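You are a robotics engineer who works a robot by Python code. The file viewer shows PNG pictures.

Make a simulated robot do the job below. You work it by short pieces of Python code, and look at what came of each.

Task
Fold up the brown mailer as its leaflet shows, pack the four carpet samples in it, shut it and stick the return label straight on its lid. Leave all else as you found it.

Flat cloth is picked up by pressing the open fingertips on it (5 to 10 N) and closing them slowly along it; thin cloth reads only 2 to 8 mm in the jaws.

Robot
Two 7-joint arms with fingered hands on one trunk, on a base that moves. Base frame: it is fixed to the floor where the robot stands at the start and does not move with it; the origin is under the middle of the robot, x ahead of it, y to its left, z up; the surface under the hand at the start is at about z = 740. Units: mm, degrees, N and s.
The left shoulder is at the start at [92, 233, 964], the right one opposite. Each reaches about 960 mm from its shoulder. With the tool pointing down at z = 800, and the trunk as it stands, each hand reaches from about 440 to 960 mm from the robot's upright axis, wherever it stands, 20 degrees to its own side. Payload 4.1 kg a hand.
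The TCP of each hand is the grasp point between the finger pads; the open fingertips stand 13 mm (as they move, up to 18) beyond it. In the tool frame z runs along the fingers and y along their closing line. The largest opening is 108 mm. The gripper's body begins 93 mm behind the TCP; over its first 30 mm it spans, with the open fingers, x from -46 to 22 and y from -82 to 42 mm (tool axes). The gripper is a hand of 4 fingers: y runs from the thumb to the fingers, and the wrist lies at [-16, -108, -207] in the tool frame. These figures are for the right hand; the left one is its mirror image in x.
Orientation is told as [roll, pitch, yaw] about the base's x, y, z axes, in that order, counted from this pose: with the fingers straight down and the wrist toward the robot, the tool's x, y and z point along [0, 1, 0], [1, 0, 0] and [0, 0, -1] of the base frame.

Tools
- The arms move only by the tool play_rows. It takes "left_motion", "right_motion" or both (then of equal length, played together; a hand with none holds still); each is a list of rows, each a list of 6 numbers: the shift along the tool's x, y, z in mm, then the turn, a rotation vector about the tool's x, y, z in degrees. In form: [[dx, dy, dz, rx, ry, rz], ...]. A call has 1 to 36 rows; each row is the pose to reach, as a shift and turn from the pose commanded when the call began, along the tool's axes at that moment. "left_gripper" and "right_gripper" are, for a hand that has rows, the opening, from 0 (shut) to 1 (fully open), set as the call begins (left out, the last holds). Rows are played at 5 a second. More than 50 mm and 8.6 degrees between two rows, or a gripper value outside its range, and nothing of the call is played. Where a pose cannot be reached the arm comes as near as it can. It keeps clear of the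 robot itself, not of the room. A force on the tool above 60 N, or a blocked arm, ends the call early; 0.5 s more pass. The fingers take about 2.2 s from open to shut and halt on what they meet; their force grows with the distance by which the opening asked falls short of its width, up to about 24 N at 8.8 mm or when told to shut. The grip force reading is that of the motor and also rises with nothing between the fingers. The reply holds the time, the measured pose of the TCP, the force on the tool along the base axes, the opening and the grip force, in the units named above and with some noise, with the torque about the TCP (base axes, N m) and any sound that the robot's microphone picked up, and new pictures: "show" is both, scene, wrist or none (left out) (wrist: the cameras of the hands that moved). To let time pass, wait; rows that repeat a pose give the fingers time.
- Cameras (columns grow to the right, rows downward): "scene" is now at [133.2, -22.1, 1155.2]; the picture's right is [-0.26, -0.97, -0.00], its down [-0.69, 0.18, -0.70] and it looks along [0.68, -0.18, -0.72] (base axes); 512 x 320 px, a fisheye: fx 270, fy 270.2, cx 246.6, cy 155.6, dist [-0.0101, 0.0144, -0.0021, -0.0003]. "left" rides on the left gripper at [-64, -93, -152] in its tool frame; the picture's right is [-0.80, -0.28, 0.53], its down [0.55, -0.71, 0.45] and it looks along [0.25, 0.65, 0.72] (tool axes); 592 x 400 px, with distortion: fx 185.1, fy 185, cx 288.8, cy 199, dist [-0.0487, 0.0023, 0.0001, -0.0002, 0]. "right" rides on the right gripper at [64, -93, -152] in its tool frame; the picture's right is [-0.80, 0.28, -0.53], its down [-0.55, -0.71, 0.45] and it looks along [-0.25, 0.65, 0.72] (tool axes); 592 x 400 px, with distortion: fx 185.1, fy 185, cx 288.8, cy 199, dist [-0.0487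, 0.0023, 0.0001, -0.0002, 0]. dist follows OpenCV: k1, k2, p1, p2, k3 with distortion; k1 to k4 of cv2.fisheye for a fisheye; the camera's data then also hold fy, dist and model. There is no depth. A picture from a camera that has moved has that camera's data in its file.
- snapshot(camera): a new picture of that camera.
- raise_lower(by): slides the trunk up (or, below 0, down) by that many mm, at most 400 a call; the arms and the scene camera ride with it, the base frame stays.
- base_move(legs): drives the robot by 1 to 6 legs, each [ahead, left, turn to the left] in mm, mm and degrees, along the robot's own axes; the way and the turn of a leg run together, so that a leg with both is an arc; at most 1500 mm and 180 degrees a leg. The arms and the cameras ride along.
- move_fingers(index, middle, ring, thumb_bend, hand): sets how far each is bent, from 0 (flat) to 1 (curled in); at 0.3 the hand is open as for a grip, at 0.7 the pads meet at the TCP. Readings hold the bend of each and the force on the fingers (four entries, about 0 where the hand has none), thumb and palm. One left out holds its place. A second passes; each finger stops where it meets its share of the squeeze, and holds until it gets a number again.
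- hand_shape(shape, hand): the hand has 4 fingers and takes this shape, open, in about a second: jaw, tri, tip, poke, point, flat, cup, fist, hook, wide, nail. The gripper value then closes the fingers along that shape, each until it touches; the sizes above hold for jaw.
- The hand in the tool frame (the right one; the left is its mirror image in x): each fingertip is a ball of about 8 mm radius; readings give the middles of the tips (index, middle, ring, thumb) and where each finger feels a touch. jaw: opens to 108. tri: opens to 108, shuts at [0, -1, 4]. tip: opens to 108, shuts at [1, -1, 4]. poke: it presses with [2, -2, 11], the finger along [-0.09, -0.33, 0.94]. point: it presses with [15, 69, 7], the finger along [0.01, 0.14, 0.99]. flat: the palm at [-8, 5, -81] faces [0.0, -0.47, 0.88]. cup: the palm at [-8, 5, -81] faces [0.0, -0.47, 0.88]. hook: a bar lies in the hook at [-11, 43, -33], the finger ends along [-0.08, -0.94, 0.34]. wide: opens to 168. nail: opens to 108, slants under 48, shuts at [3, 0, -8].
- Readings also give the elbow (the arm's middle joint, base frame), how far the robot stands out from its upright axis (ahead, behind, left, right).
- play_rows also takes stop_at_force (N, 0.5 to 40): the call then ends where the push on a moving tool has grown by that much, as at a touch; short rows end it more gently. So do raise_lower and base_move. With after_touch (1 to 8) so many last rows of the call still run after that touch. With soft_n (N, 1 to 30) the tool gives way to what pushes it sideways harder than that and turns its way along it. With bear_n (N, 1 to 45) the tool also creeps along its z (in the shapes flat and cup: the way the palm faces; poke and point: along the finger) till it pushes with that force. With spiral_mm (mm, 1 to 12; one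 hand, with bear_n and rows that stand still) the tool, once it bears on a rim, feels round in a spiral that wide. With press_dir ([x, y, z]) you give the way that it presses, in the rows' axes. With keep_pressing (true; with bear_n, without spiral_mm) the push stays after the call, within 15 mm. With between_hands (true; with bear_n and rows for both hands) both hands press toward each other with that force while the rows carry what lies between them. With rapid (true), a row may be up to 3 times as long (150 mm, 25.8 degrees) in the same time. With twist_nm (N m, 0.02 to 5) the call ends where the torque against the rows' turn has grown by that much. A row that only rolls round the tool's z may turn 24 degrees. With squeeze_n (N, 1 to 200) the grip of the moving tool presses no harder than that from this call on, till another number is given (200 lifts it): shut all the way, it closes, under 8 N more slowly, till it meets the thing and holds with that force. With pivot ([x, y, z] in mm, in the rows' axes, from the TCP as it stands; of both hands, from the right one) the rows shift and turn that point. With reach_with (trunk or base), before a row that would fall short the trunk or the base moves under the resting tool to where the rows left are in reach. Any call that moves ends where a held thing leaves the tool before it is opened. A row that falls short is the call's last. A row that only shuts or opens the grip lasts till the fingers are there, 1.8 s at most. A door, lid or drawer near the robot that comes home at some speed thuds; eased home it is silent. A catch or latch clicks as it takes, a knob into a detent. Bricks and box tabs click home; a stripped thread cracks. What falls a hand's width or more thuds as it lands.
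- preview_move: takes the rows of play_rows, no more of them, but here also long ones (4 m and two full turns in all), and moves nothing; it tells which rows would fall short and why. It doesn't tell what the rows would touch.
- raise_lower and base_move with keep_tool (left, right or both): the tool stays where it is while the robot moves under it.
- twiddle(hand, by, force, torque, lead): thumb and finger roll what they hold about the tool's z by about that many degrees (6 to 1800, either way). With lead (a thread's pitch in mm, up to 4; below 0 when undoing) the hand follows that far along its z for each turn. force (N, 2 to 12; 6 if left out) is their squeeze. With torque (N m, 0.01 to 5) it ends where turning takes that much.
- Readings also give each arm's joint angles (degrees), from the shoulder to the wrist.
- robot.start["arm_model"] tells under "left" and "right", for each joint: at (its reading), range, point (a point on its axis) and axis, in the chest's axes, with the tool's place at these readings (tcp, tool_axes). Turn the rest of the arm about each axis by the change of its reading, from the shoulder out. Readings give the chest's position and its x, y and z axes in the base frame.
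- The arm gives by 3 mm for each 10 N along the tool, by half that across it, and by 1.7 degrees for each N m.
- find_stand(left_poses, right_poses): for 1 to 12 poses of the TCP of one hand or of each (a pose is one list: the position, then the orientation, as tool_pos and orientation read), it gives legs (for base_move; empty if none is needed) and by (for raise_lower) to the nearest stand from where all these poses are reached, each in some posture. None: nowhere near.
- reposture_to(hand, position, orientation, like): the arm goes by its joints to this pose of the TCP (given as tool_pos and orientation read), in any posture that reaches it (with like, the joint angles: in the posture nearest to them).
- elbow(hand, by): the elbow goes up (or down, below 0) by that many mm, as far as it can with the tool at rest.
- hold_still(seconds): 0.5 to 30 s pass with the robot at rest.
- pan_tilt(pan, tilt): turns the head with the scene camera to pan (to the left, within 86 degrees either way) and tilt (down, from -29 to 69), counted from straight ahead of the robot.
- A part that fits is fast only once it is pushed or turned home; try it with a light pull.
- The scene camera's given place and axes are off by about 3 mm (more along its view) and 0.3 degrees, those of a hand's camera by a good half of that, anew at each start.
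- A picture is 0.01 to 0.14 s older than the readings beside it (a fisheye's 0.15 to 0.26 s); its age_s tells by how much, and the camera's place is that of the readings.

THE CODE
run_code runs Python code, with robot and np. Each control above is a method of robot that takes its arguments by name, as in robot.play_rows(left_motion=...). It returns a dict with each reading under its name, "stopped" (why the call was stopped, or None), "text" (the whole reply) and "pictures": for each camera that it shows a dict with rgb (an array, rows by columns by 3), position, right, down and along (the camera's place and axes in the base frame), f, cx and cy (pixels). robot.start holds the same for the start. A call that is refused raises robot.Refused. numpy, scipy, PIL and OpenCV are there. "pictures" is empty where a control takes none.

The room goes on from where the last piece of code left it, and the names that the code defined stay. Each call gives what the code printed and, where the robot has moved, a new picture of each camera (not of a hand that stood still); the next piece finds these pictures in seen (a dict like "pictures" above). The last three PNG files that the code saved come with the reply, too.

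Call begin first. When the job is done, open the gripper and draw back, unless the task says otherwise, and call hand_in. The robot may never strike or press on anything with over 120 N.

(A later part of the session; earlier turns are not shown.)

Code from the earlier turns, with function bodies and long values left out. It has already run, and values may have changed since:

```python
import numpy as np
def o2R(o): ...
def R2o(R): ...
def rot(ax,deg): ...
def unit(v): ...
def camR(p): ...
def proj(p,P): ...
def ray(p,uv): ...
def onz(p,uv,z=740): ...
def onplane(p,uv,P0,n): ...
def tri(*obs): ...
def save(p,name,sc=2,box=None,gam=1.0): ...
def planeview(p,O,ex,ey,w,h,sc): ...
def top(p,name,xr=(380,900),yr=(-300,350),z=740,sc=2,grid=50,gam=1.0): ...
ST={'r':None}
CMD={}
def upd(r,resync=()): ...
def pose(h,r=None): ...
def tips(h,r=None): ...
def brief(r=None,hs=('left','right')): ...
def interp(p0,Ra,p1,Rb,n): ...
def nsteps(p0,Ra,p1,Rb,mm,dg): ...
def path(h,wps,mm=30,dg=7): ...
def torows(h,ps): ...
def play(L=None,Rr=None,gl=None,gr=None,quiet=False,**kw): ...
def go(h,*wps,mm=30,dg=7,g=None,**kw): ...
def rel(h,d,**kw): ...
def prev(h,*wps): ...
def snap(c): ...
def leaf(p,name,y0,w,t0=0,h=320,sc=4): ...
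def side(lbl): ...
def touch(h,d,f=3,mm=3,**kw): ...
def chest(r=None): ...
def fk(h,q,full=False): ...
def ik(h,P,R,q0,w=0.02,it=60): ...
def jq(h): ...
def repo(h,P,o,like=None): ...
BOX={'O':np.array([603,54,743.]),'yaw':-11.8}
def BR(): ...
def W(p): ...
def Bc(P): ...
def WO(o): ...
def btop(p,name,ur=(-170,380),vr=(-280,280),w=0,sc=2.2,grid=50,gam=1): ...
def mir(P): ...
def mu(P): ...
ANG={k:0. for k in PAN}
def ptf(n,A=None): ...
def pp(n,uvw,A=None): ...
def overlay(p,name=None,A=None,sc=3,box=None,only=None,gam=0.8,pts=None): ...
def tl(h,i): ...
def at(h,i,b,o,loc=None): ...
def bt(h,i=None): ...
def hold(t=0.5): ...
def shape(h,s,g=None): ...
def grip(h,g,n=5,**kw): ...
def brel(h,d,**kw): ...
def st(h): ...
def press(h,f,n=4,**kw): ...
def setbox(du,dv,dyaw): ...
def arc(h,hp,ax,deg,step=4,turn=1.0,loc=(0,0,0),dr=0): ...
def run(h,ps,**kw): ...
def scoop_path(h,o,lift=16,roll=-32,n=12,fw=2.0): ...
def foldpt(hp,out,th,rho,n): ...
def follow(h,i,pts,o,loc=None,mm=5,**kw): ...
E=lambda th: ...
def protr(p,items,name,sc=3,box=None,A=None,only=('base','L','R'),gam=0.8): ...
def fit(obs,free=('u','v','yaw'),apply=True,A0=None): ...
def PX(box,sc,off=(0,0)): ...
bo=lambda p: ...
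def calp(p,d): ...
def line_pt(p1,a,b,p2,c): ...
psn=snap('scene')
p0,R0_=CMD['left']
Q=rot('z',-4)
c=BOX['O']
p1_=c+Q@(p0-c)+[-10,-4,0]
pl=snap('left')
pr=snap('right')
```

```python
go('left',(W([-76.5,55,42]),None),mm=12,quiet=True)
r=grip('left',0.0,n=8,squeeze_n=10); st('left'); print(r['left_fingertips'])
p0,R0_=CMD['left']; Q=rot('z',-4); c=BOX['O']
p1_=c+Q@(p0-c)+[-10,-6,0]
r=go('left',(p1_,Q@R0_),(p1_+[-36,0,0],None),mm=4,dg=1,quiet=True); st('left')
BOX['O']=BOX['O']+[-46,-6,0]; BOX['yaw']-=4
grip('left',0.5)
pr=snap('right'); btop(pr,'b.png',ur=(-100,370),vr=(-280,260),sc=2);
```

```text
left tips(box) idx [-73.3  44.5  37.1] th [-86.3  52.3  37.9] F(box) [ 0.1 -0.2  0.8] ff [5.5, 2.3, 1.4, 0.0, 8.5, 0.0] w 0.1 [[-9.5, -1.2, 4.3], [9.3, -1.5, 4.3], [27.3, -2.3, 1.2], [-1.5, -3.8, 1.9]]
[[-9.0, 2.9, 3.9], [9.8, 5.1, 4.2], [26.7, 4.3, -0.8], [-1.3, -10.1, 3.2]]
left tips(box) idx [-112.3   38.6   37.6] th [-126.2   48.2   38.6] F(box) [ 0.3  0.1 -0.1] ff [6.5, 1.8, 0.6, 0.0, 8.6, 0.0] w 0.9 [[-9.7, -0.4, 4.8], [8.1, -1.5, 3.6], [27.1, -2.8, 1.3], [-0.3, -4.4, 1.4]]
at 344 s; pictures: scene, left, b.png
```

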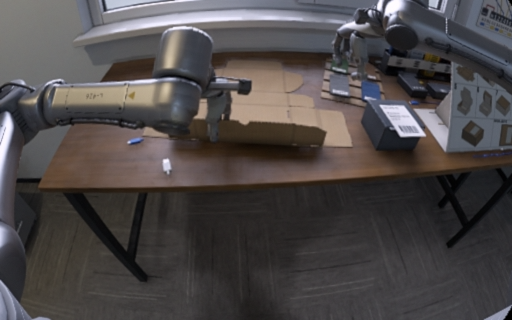

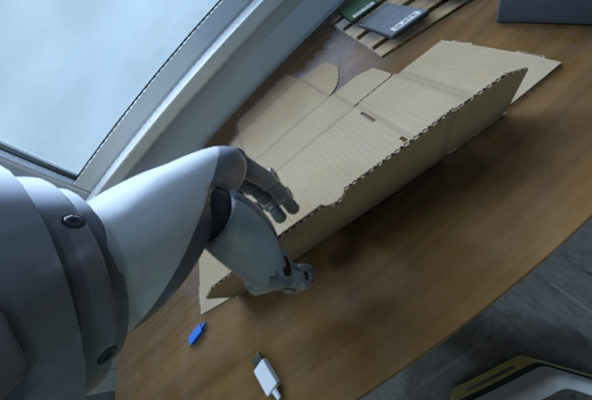

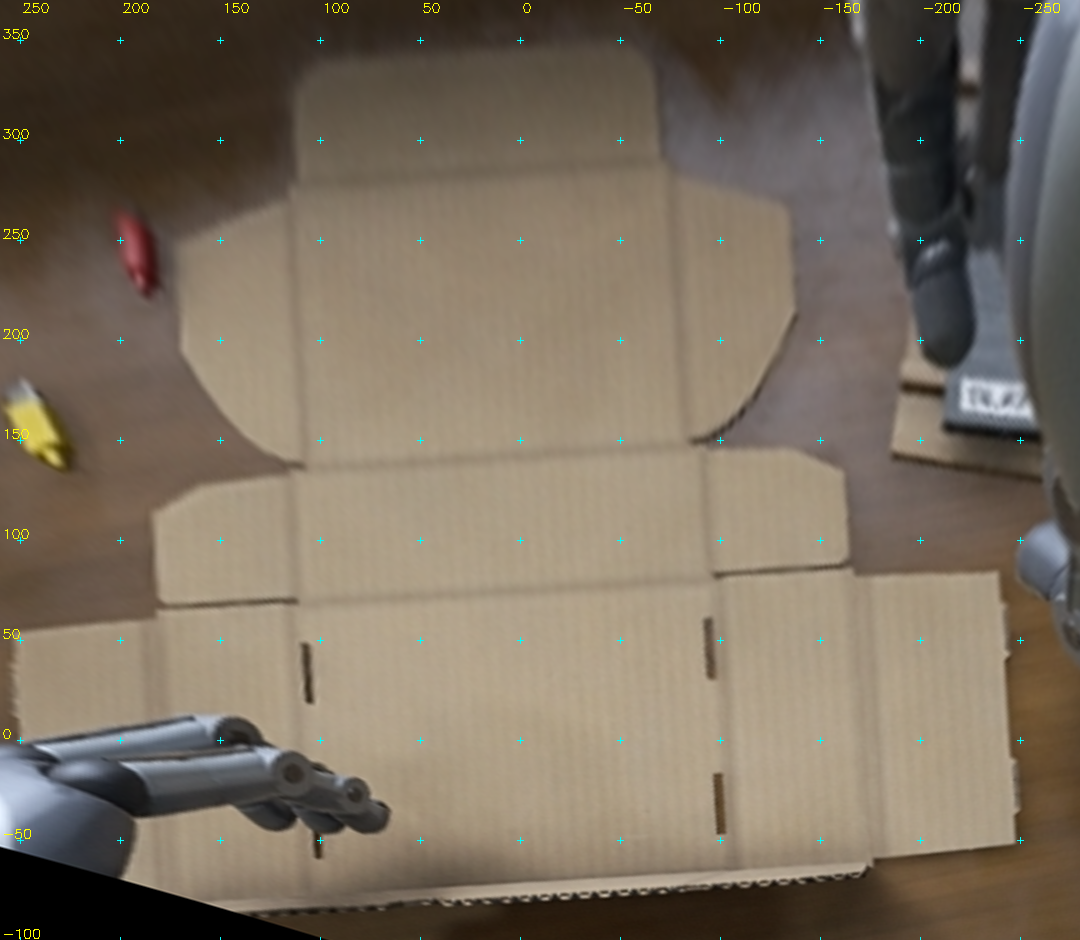

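```python
setbox(0.4,3.3,3.5); ANG['F']=86
go('left',(W([-76,20,130]),WO([0,0,0])),mm=15,quiet=True)
shape('right','poke')
r=upd(robot.base_move(legs=[[65,5,0]],keep_tool='both'),('left','right')); brief(r); print(r['robot x, y, heading'])
RH=rot('y',14)@o2R([0,0,85])
prev('right',at('right',0,[100,-75,60],RH)); print(ik('right',*at('right',0,[100,-75,10],RH),jq('right')))
print(ik('left',W([-76,10,42]),WO([0,-5,0]),jq('left')),ik('left',W([25,10,150]),WO([0,35,0]),jq('left')))
```

```text
{'O': array([565.1,  50.3, 743. ]), 'yaw': -6.25}
t=350.8 STOP:stopped in leg 1: the robot was blocked (the scanner: something stands in the base's way); the commanded pose is now the measured one
  left [491.8, 78.8, 873.4] [0.2, 0.7, -6.4] F [0.0, 0.2, 0.1] w 53.7 g 0.2 ff [0.1, 0.0, 0.1, 0.0, 0.0, 0.0]
  right [565.3, -166.6, 884.6] [-0.1, 0.1, 11.9] F [-0.1, -0.2, 0.0] w 0.1 g 0.0 ff [0.0, 0.0, 0.1, 0.0, 0.0, 0.0]
   > stops so far: 4
   > stopped in leg 1: the robot was blocked (the scanner: something stands in the base's way); the commanded pose is now the measured one
[-59.9, 75.5, -4.9]
every row is in reach
right fingertips at the last pose, as now bent (base frame): [[657.0, -35.0, 803.0], [680.0, -44.0, 852.0], [697.0, -51.0, 856.0], [663.0, -39.0, 849.0]]
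(array([ 78.6,  29.9, -48.8,  58.3, 105.6, -85.5, -36.9]), np.float64(0.0341250165673842))
(array([  79.4,   44.7,  -71.8,  136.3,   46.9, -100.2,  101.9]), np.float64(0.003879567714218553)) (array([  91.9,   32. ,  -54.2,   79.1,   90.3, -109.6,   64.8]), np.float64(0.013140416812846625))
at 351 s; pictures: scene, right, left
```

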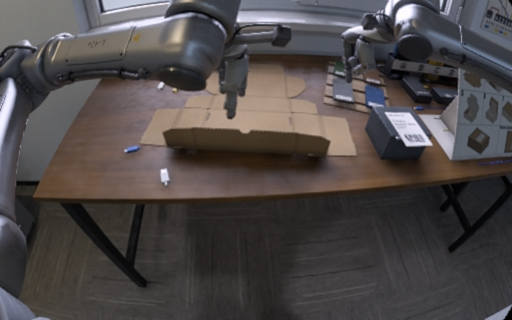

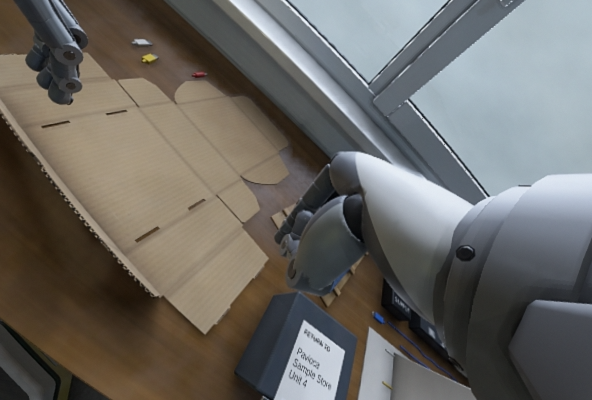

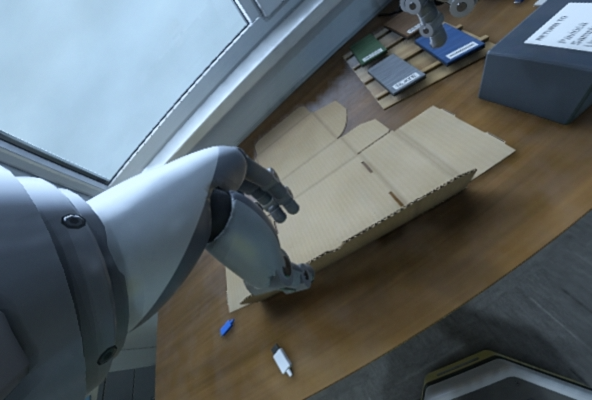

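```python
go('right',at('right',0,[90,-130,110],rot('y',7)@o2R([0,0,55])),at('right',0,[100,-72,50],RH),at('right',0,[100,-72,13],RH),quiet=True)
r=touch('right',[0,0,-10],f=3,mm=2)
r=press('right',14,n=6,keep_pressing=True); st('right'); print(jq('right'))
go('left',(W([-76.5,8,100]),WO([0,-6,0])),(W([-76.5,8,42]),None),mm=12,quiet=True)
r=grip('left',0.0,n=10,squeeze_n=6); st('left'); print(jq('left'))
ims=[]
for dg in (15,15):
    run('left',arc('left',[74.5,0,0],[0,1,0],dg,step=2.5,turn=0.75,loc=[0,0,3])); st('left'); st('right')
pr=snap('right'); save(pr,'a.png',2)
```

```text
t=355.9 STOP:stopped in row 4 (right hand): the force on the tool changed by as much as was asked; the commanded pose now lies on the row's line, as far along as the tool got
  right [659.4, -33.1, 755.4] [14.0, 1.0, 79.0] F [0.0, -0.2, -0.7] w 0.1 g 0.0 ff [0.0, 0.0, 0.0, 0.1, 0.1, 0.0]
   > right joints allow a turn about the tool's z of: [110.0, -20.0]
   > stops so far: 4
   > stopped in row 4 (right hand): the force on the tool changed by as much as was asked; the commanded pose now lies on the row's line, as far along as the tool got
right tips(box) idx [ 99.  -74.7   7. ] th [107.8 -77.8  54.4] F(box) [ 3.2  2.8 10.3] ff [10.6, 0.0, 0.1, 0.1, 0.0, 0.0] w 0.1 [[-2.4, 3.1, 10.4], None, None, None]
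[ 81.5  32.9 -57.9  59.9 113.6 -79.9 -38.2]
left tips(box) idx [-70.1   0.5  37.6] th [-85.8   7.4  37.4] F(box) [1.3 0.3 0.4] ff [2.6, 2.1, 0.7, 0.0, 4.6, 0.1] w 0.0 [[-8.8, -2.0, 5.4], [9.1, -1.9, 4.3], [28.0, -2.0, 2.0], [-1.1, -5.2, 1.9]]
[  79.    44.1  -72.2  136.9   45.  -101.   102.2]
left tips(box) idx [-55.9   0.8  74.5] th [-71.3   7.7  77.3] F(box) [ 0.7 -0.  -2.6] ff [2.6, 2.0, 0.8, 0.1, 4.5, 0.0] w 0.0 [[-7.8, -1.1, 4.0], [10.3, -1.4, 3.6], [28.0, -2.1, 0.1], [-0.9, -5.1, 4.0]]
right tips(box) idx [100.9 -74.    7.4] th [108.1 -79.6  55.6] F(box) [-0.2 -2.4 15.8] ff [16.4, 0.0, 0.1, 0.1, 0.0, 0.0] w 0.1 [[-3.8, 5.0, 10.6], None, None, None]
left tips(box) idx [-32.9   0.2 107.2] th [-47.7   7.6 113. ] F(box) [-0.3  0.2 -2.5] ff [2.0, 2.1, 0.7, 0.0, 4.3, 0.0] w 0.0 [[-8.1, -1.3, 4.5], [10.2, -2.8, 3.6], [28.1, -2.2, 0.2], [-0.6, -5.9, 3.4]]
right tips(box) idx [101.  -74.    7.4] th [108.2 -79.6  55.6] F(box) [-1.2 -3.6 16.5] ff [16.1, 0.0, 0.1, 0.0, 0.0, 0.0] w 0.1 [[-4.1, 5.0, 10.5], None, None, None]
at 368 s; pictures: scene, right, left, a.png
```

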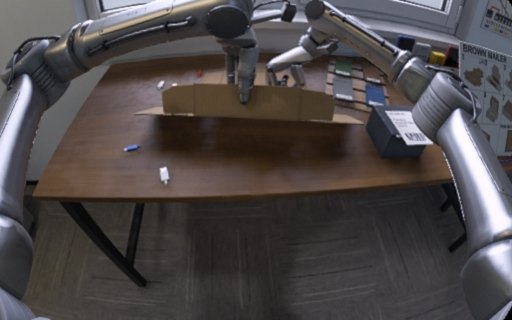

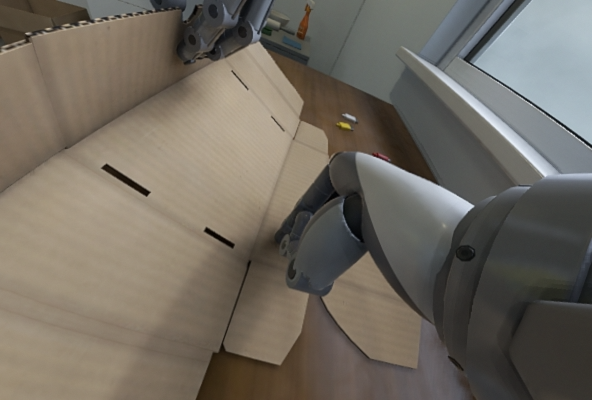

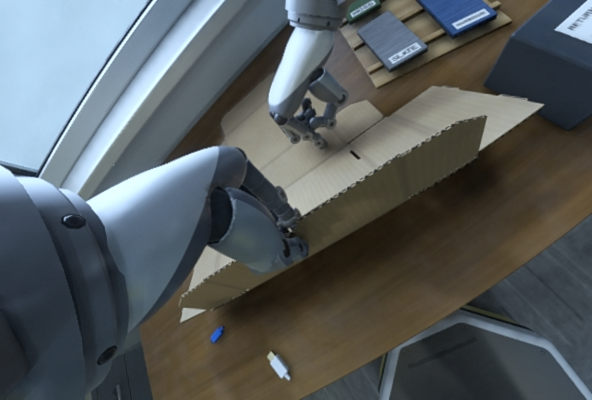

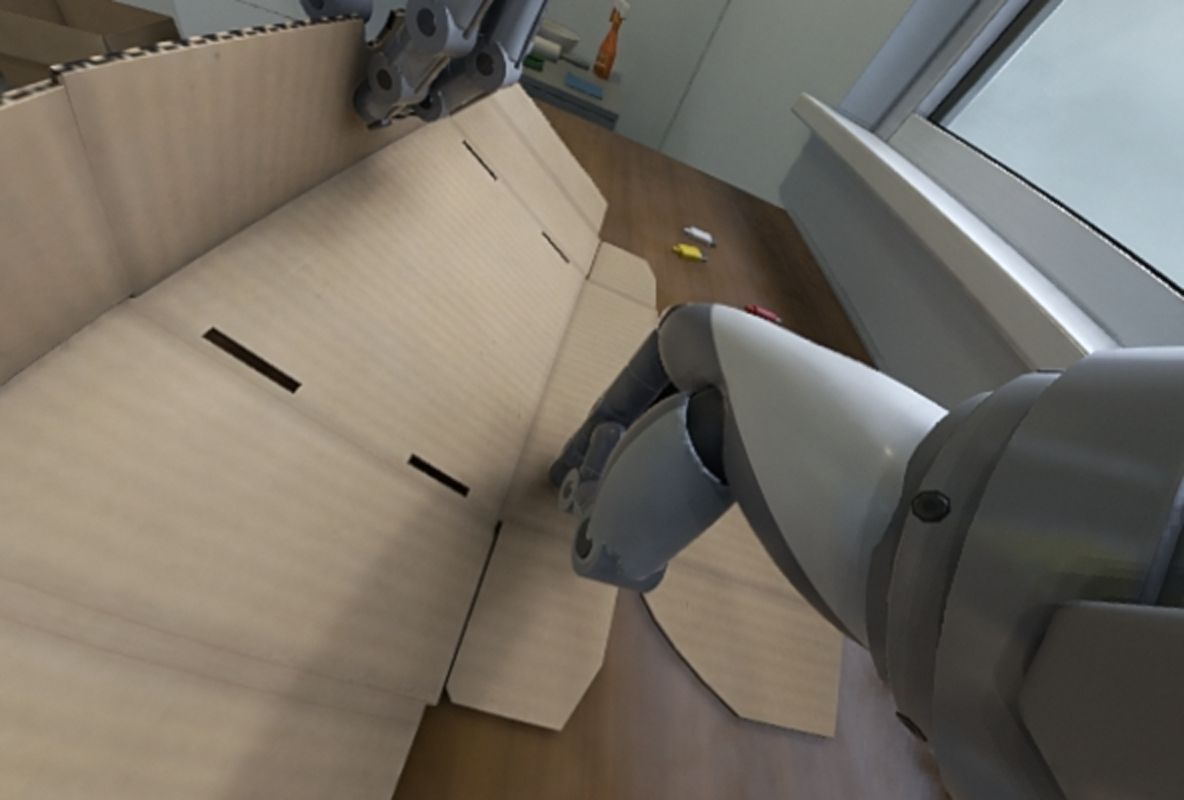

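```python
for dg in (14,13):
    run('left',arc('left',[74.5,0,0],[0,1,0],dg,step=2.5,turn=0.7,loc=[0,0,3])); st('left'); st('right')
pr=snap('right'); save(pr,'a.png',1.5); print(jq('left'))
run('left',arc('left',[74.5,0,0],[0,1,0],-27,step=3,turn=0.7,loc=[0,0,3])); st('left')
# lift the holding finger before the base comes down
brel('right',[0,0,10],mm=4,quiet=True); st('right')
pr=snap('right'); save(pr,'b.png',1.5);
```

```text
left tips(box) idx [ -3.   -0.4 129.9] th [-16.5   7.2 138.2] F(box) [-0.7  1.5 -0.6] ff [2.0, 2.0, 1.0, 0.0, 5.2, 0.1] w 0.0 [[-8.8, -2.1, 4.0], [9.3, -1.9, 4.3], [28.3, -3.0, -0.3], [-0.1, -4.8, 3.6]]
right tips(box) idx [101.  -74.1   7.6] th [108.2 -79.7  55.8] F(box) [ 0.2 -2.3 16.6] ff [16.1, 0.0, 0.0, 0.0, 0.0, 0.1] w 0.1 [[-4.1, 5.1, 10.2], None, None, None]
left tips(box) idx [ 29.2  -1.9 145.2] th [ 17.1   5.6 155.4] F(box) [-1.6  2.7 -2. ] ff [2.0, 2.1, 1.1, 0.0, 5.4, 0.0] w 0.0 [[-8.6, -1.8, 3.5], [10.9, -2.6, 4.6], [28.3, -2.2, -0.6], [-0.2, -6.1, 3.9]]
right tips(box) idx [101.  -74.    7.4] th [108.2 -79.5  55.6] F(box) [-1.3 -2.3 17. ] ff [15.9, 0.0, 0.0, 0.0, 0.1, 0.0] w 0.1 [[-4.2, 5.5, 11.2], None, None, None]
[  98.3   34.9  -65.1   78.4   98.9 -102.    64.2]
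left tips(box) idx [-31.7  -0.9 106.6] th [-48.    7.7 111.1] F(box) [-0.3 -1.3 -0.9] ff [2.0, 2.5, 1.1, 0.0, 5.3, 0.0] w 0.0 [[-9.4, -3.5, 4.1], [9.9, -2.7, 3.8], [27.8, -1.7, -0.3], [-0.7, -6.3, 4.1]]
right tips(box) idx [100.9 -66.    8.8] th [107.4 -79.7  59.3] F(box) [ 0.2 -0.1  0.6] ff [0.0, 0.0, 0.0, 0.0, 0.0, 0.0] w 0.1
at 375 s; pictures: scene, a.png, b.png
```

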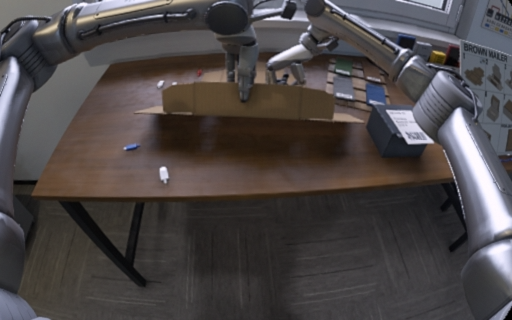

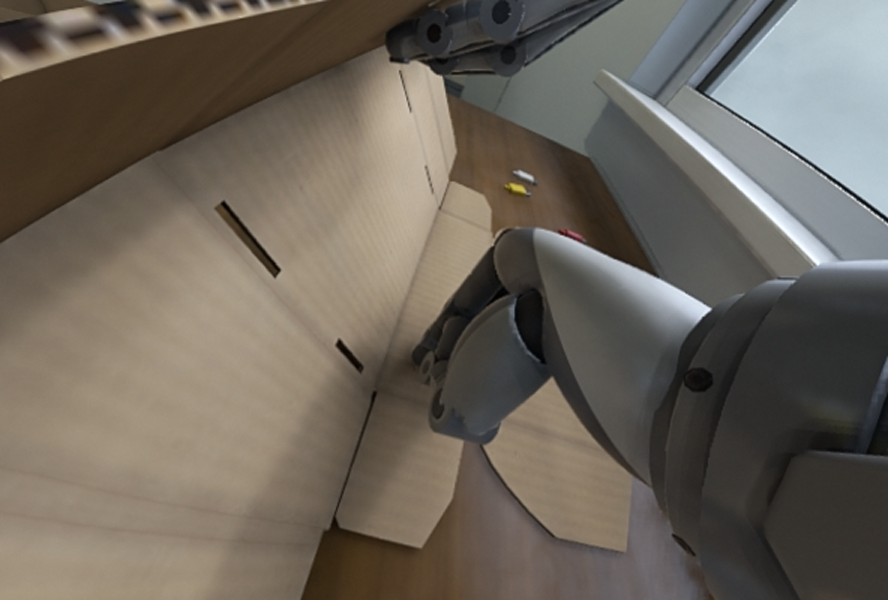

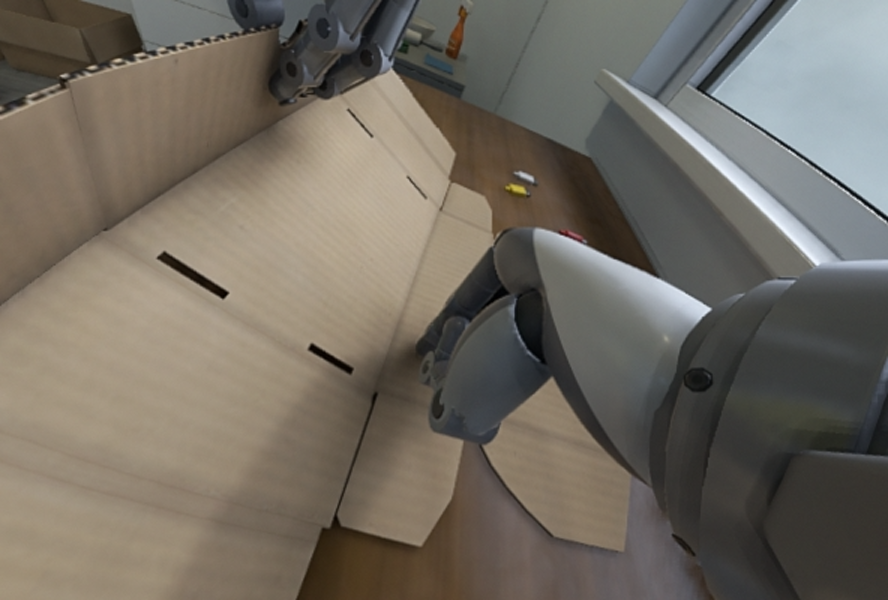

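```python
go('right',at('right',0,[100,-90,60],RH),at('right',0,[90,-200,120],rot('y',7)@o2R([0,0,70])),(W([-20,-230,150]),WO([0,0,30])),quiet=True)
run('left',arc('left',[74.5,0,0],[0,1,0],-30,step=3,turn=0.75,loc=[0,0,3])); st('left')
shape('right','jaw',1.0); hold()
pr=snap('right'); psn=snap('scene')
overlay(pr,'a.png',A={'B':25},sc=2.5,box=(0,0,420,400))
overlay(psn,'b.png',A={'B':25},sc=4,box=(120,0,440,200));
```

```text
left tips(box) idx [-67.6  -0.6  38.3] th [-84.3   8.3  37.3] F(box) [ 0.9 -0.6  1.4] ff [2.5, 3.0, 1.1, 0.0, 5.7, 0.0] w 0.0 [[-8.2, -1.6, 4.5], [9.0, -2.7, 3.6], [26.5, -3.9, 0.8], [-0.4, -5.3, 3.0]]
at 384 s; pictures: scene, right, left, a.png, b.png
```

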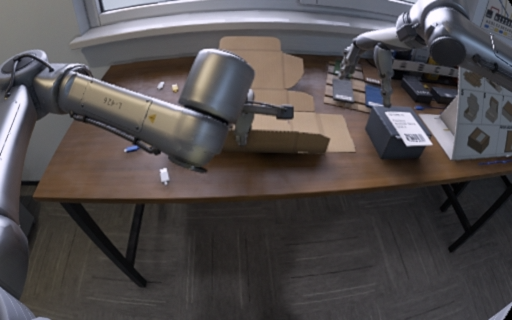

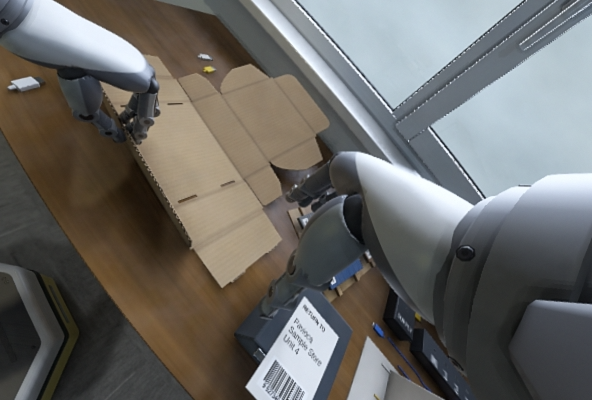

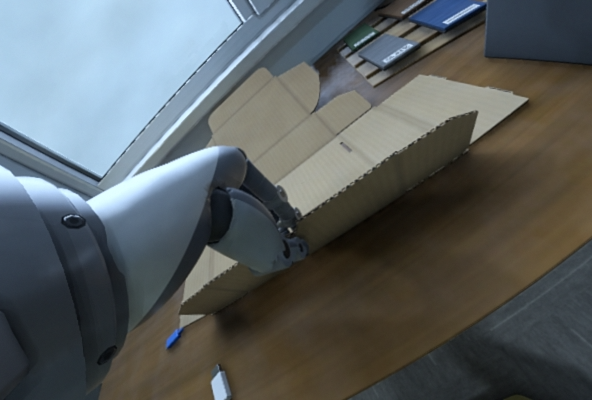

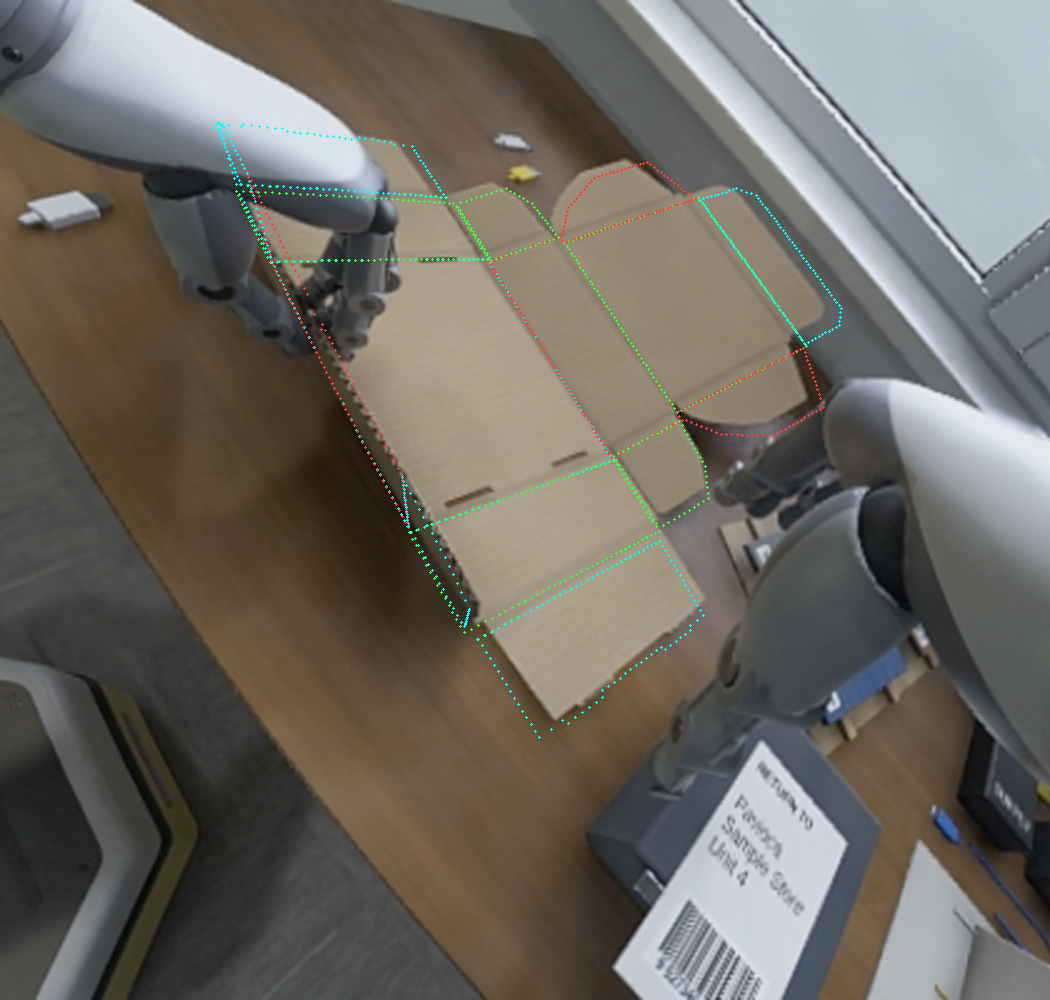

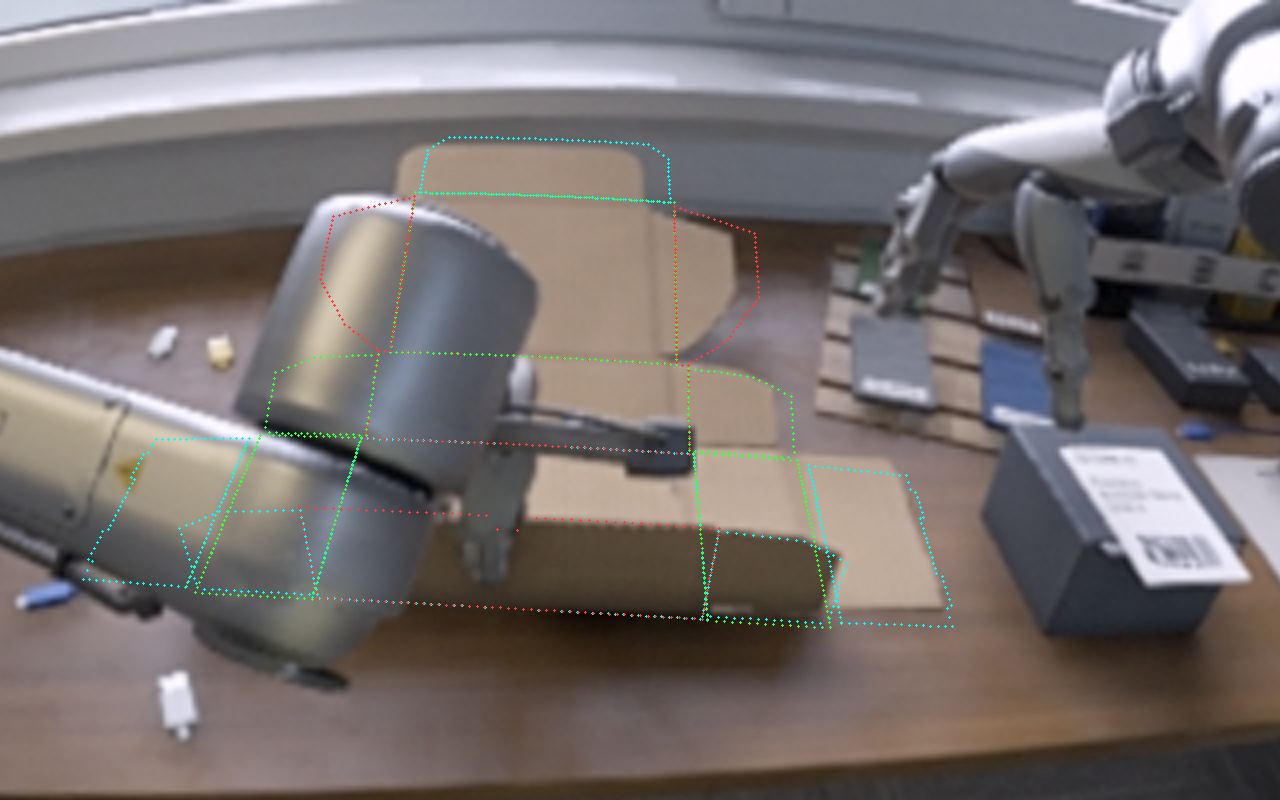

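```python
q=PX((0,0),2.5)
obs=[(pr,q(446,503),'base',(-55,-101.5)),(pr,q(492,490),'base',(-24,-101.5)),(pr,q(553,464),'base',(24,-101.5)),(pr,q(586,455),'base',(55,-101.5)),(pr,q(420,260),'base',(24,101.5)),(pr,q(456,260),'base',(55,101.5)),(pr,q(556,719),'Ri',(-69,-248)),(pr,q(703,598),'Ri',(69,-248)),(pr,q(627,160),'WL',(265,155)),(pr,q(808,397),'WR',(265,-155)),(pr,q(679,411),'lid',(143,-96))]
fit(obs,('u','v','yaw','B','lid'),A0={'B':25})
grip('left',0.95,n=8,squeeze_n=200)
go('left',at('left',1,[-38,25,40],[0,3,0]),at('left',1,[-38,25,14],[0,3,0]),mm=6,quiet=True)
r=touch('left',[0,0,-12],f=3,mm=2)
r=press('left',20,n=6,keep_pressing=True); st('left'); print(bt('left'),jq('left'))
shape('right','cup'); print(ST['r']['right_fingertips'])
IC=tl('right',0)
def bpose(th,R,v=-84,n=9.5):
    yaw=np.interp(th,[25,65],[72,90]); pit=np.interp(th,[25,60,100],[-20,-20,-5]); roll=np.interp(th,[25,50,80,95,140],[0,10,5,-3,-42])
    return at('right',0,foldpt([74.5,v,0],[1,0,0],th,R,n),rot('y',roll)@o2R([0,pit,yaw]),IC)
qq=jq('right')
for th,R in [(22,135),(35,128),(50,118),(70,105),(90,105),(110,105),(138,105)]:
    qq,e=ik('right',*bpose(th,R),qq); f=fk('right',qq,True); print(th,qq,round(e,1),'elbow',f[2][3],'wrist',f[2][5])
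```

```text
{'u': -0.9, 'v': 4.5, 'yaw': 2.8, 'B': 14.0, 'lid': 10.8} res mm [2.6 0.6 1.2 2.7 1.9 2.  1.7 3.5 3.4 1.7 8.3]
{'O': array([564.7,  54.9, 743. ]), 'yaw': np.float64(-3.4089838026103063)}
t=391.5 STOP:stopped in row 5 (left hand): the force on the tool changed by as much as was asked; the commanded pose now lies on the row's line, as far along as the tool got
  left [471.9, 73.9, 759.4] [0.2, 2.9, -3.6] F [-0.4, 0.6, -0.2] w 105.6 g 0.0 ff [0.1, 0.1, 0.0, 0.0, 0.1, 0.0]
   > left joints allow a turn about the tool's z of: [270.0, -70.0]
   > stops so far: 4
   > stopped in row 5 (left hand): the force on the tool changed by as much as was asked; the commanded pose now lies on the row's line, as far along as the tool got
left tips(box) idx [-35.1   3.4   8.3] th [-153.3   20.4   10.8] F(box) [-3.3  0.3 21.7] ff [0.1, 21.1, 0.0, 0.0, 0.0, 0.1] w 102.7 [None, [10.0, 60.7, 13.5], None, None]
[[ -35.1    3.4    8.3]
 [ -35.8   23.2    9.1]
 [ -34.4   40.3   13.1]
 [-153.3   20.4   10.8]] [ 84.2  46.3 -79.2 137.7  52.6 -95.8 109.9]
[[21.8, 104.9, -29.2], [-9.8, 117.8, -23.7], [-41.3, 105.9, -26.4], [9.1, 30.4, -11.6]]
22 [ 69.4  33.4 -36.1  48.1 105.7 -69.1 -58.8] 0.1 elbow [ 359.  -308.7  871.8] wrist [ 702.4 -297.8  878.9]
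35 [ 73.1  32.7 -35.4  43.  108.1 -77.4 -59.7] 0.0 elbow [ 367.6 -297.9  894.1] wrist [ 711.  -301.1  904.2]
50 [ 79.6  28.5 -33.   28.  108.8 -90.3 -65.2] 0.0 elbow [ 383.5 -260.8  928. ] wrist [ 724.4 -302.9  918.8]
70 [ 76.2  33.  -34.1  43.  110.1 -92.3 -62.5] 0.0 elbow [ 371.8 -293.9  914.8] wrist [ 714.1 -292.9  944.3]
90 [ 71.1  41.3 -35.4  68.7 106.3 -87.  -51.6] 0.0 elbow [ 343.6 -350.9  902.3] wrist [ 666.4 -273.4  991.5]
110 [ 63.1  48.9 -33.2  93.8  96.3 -76.8 -46.3] 0.0 elbow [ 302.5 -403.8  878.6] wrist [ 586.3 -258.7 1007.7]
138 [ 46.5  52.9 -27.4 119.   74.2 -62.2 -45.6] 0.0 elbow [ 235.6 -445.2  813.2] wrist [ 475.6 -252.1  965.7]
at 394 s; pictures: scene, right, left
```

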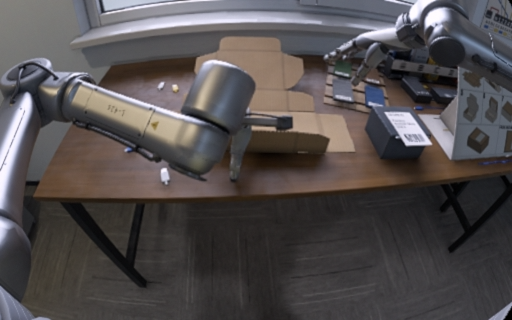

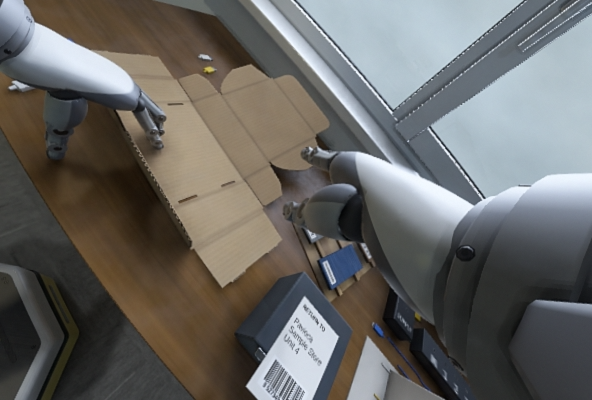

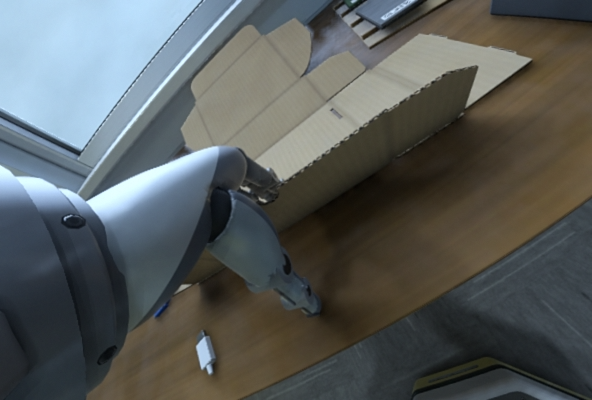

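```python
for tb in (0.0,1.0):
    r=upd(robot.move_fingers(thumb_bend=tb,hand='right')); r=hold(0.6); print(tb,r['right_fingertips'],r['right_bend'])
pr=snap('right'); pl=snap('left'); psn=snap('scene')
overlay(calp(pl,[1.3,3.4,4]),'a.png',A={'B':22,'lid':0},sc=3,box=(150,0,560,240)); overlay(pr,'b.png',A={'B':22,'lid':0},sc=4,box=(120,30,380,300));
```

```text
0.0 [[19.8, 103.7, -27.1], [-9.9, 118.6, -25.8], [-40.7, 106.8, -28.3], [-10.8, -82.0, -7.8]] [0.0, 0.0, 0.0, 0.01]
1.0 [[19.8, 103.7, -27.1], [-9.9, 118.6, -25.8], [-40.7, 106.8, -28.3], [3.0, 6.8, 1.0]] [0.0, 0.0, 0.0, 0.01]
at 398 s; pictures: scene, right, a.png, b.png
```

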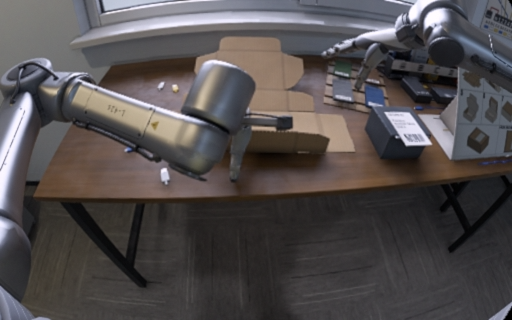

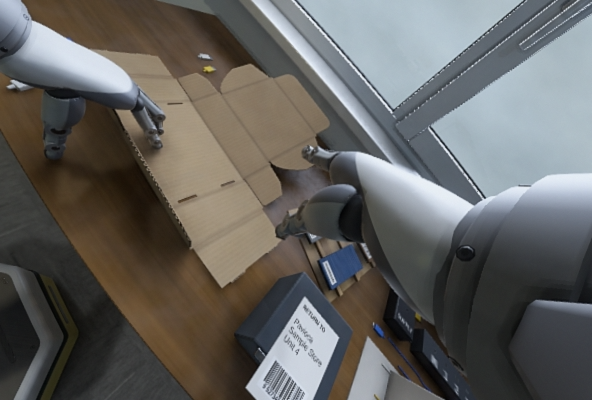

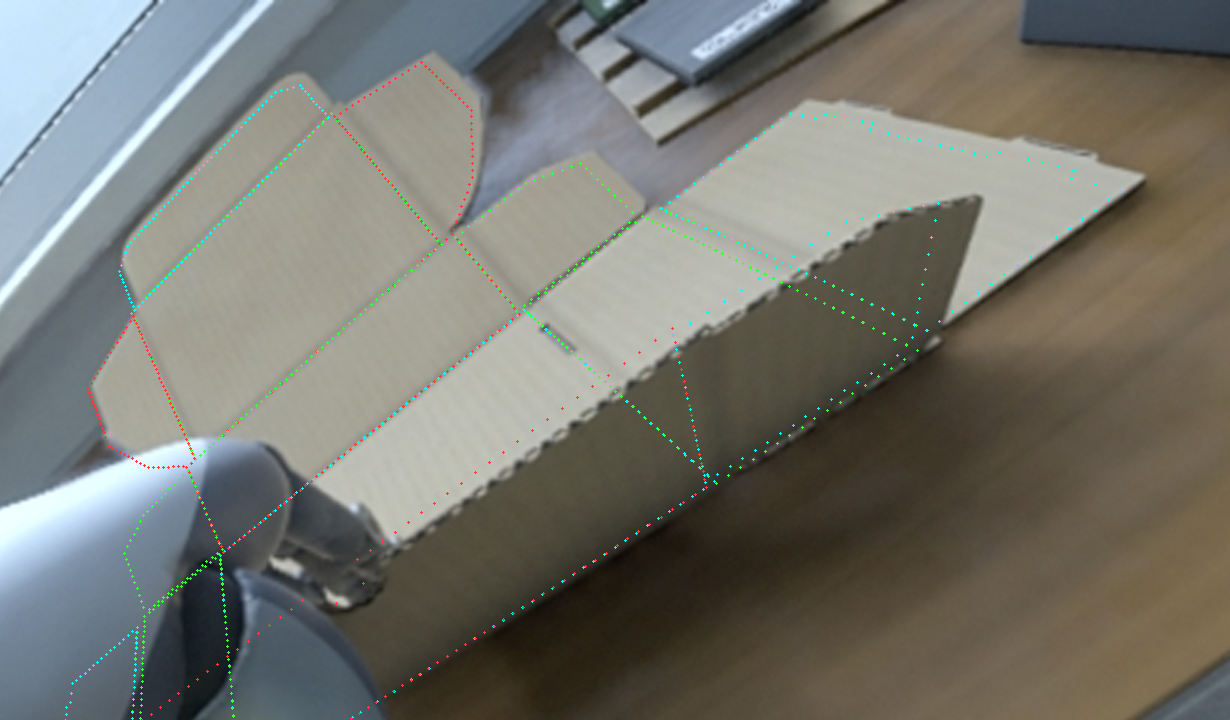

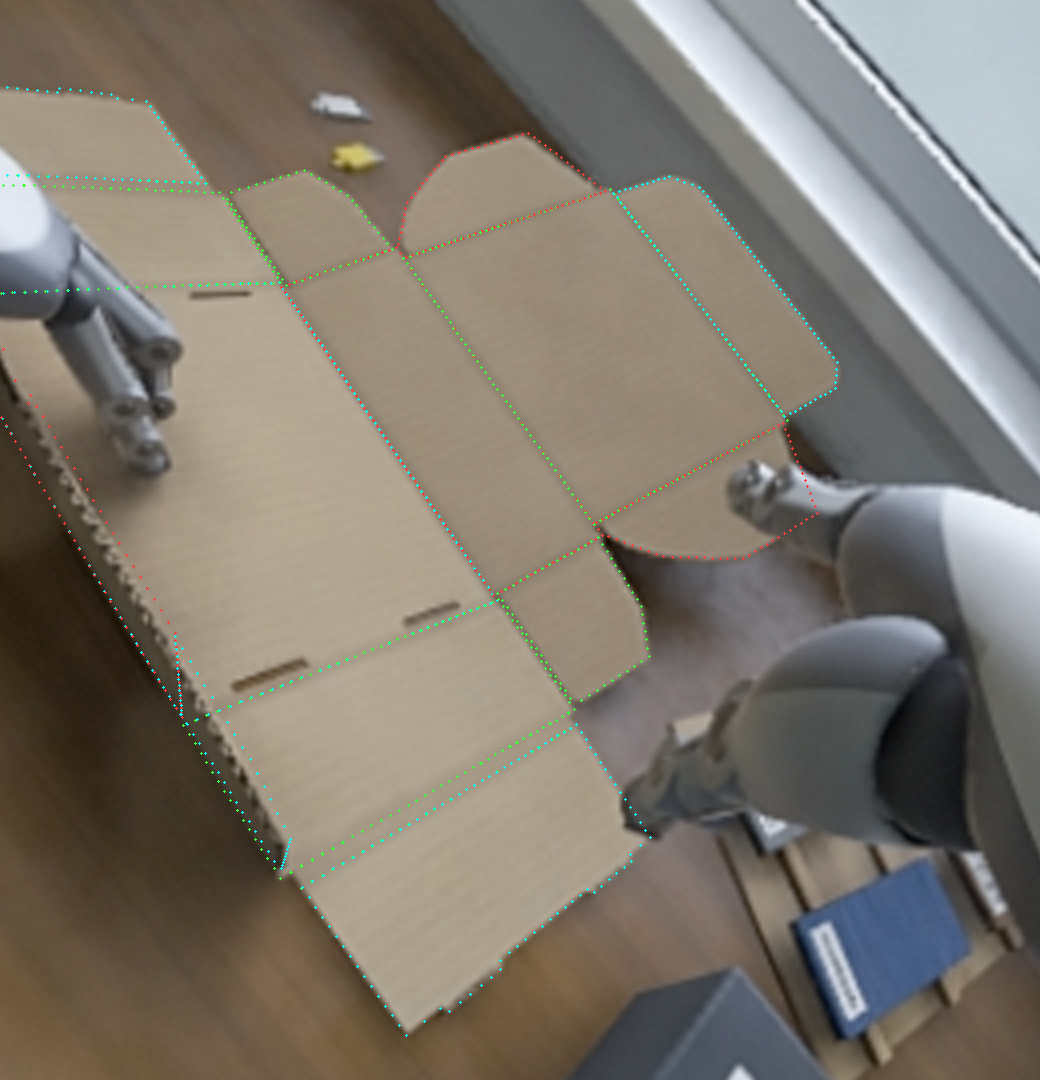

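```python
ANG.update(B=22,lid=0,F=81)
shape('right','flat'); hold(1); print(ST['r']['right_fingertips']); IC=tl('right',0)
def bpose(th,R,v=-84,n=9.5,dw=0):
    yaw=np.interp(th,[25,70],[72,90]); pit=np.interp(th,[25,60,100],[-18,-18,-3]); roll=np.interp(th,[25,55,80,95,140],[0,10,8,0,-40])
    return at('right',0,foldpt([74.5,v,0],[1,0,0],th,R,n)+[0,0,dw],rot('y',roll)@o2R([0,pit,yaw]),IC)
r=go('right',bpose(22,135,-175,dw=90),quiet=True); print(jq('right'),r['right_elbow'])
r=go('right',bpose(22,135,-175,dw=35),mm=12,quiet=True); f=fk('right',jq('right'),True); print(jq('right'),r['right_elbow'],f[2][5]); st('right')
```

```text
[[13.4, 102.4, -25.8], [-12.1, 114.5, -21.6], [-35.0, 105.4, -25.8], [14.3, 54.6, -29.9]]
[ 77.4  43.7 -44.   44.9 116.9 -76.3 -60.7] [344.8, -354.0, 951.1]
[ 72.8  42.2 -43.   45.4 115.5 -73.8 -63.6] [344.0, -353.2, 919.1] [ 687.2 -380.   926.2]
right tips(box) idx [ 203.3 -173.5   72.6] th [ 188.1 -217.8   61.9] F(box) [0.4 0.5 0.5] ff [0.1, 0.0, 0.0, 0.1, 0.0, 0.0] w 103.7
at 404 s; pictures: scene, right
```

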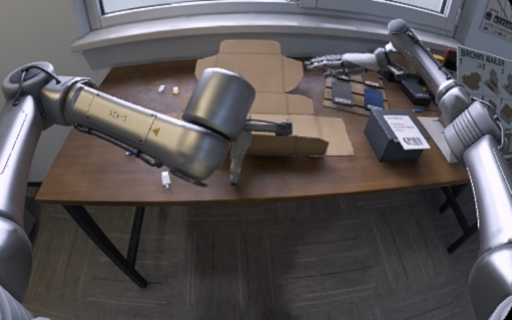

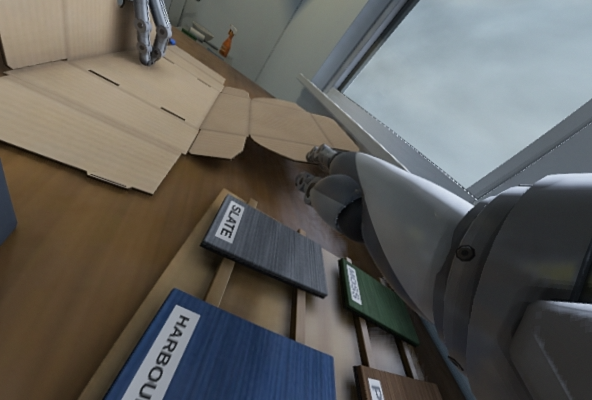

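```python
r=go('right',bpose(22,135,-175,dw=2),mm=6,stop_at_force=4,quiet=True); st('right'); print(r['right_elbow'])
if not r['stopped']:
    r=go('right',bpose(22,135,-145,dw=2),bpose(24,135,-115),bpose(28,133,-90),mm=8,quiet=True); st('right')
    save(snap('left'),'a.png',2)
    r=go('right',*[bpose(t,np.interp(t,[28,70],[133,110])) for t in range(32,57,4)],mm=12,quiet=True); st('right'); print(jq('right'),r['right_elbow'])
    save(snap('left'),'b.png',2);
```

```text
right tips(box) idx [ 204.6 -176.9   40. ] th [ 189.4 -221.1   29.3] F(box) [ 0.7 -0.5  0. ] ff [0.0, 0.1, 0.1, 0.1, 0.0, 0.0] w 103.7 
[346.0, -345.5, 906.4]
right tips(box) idx [197.4 -88.7  54.7] th [ 182.9 -134.2   39.4] F(box) [ 0.4  0.5 -1.2] ff [1.1, 0.0, 0.0, 0.0, 0.0, 0.0] w 103.7 [[17.7, 47.1, -84.4], None, None, None]
right tips(box) idx [150.3 -84.8  87.8] th [ 141.9 -131.2   78.2] F(box) [ 1.4  1.1 -1.3] ff [1.4, 0.0, 0.0, 0.0, 0.1, 0.0] w 103.7 [[20.5, 64.2, -66.5], None, None, None]
[ 77.   35.2 -43.5  43.1 118.2 -85.3 -59. ] [365.8, -305.9, 931.7]
at 411 s; pictures: scene, right, a.png, b.png
```

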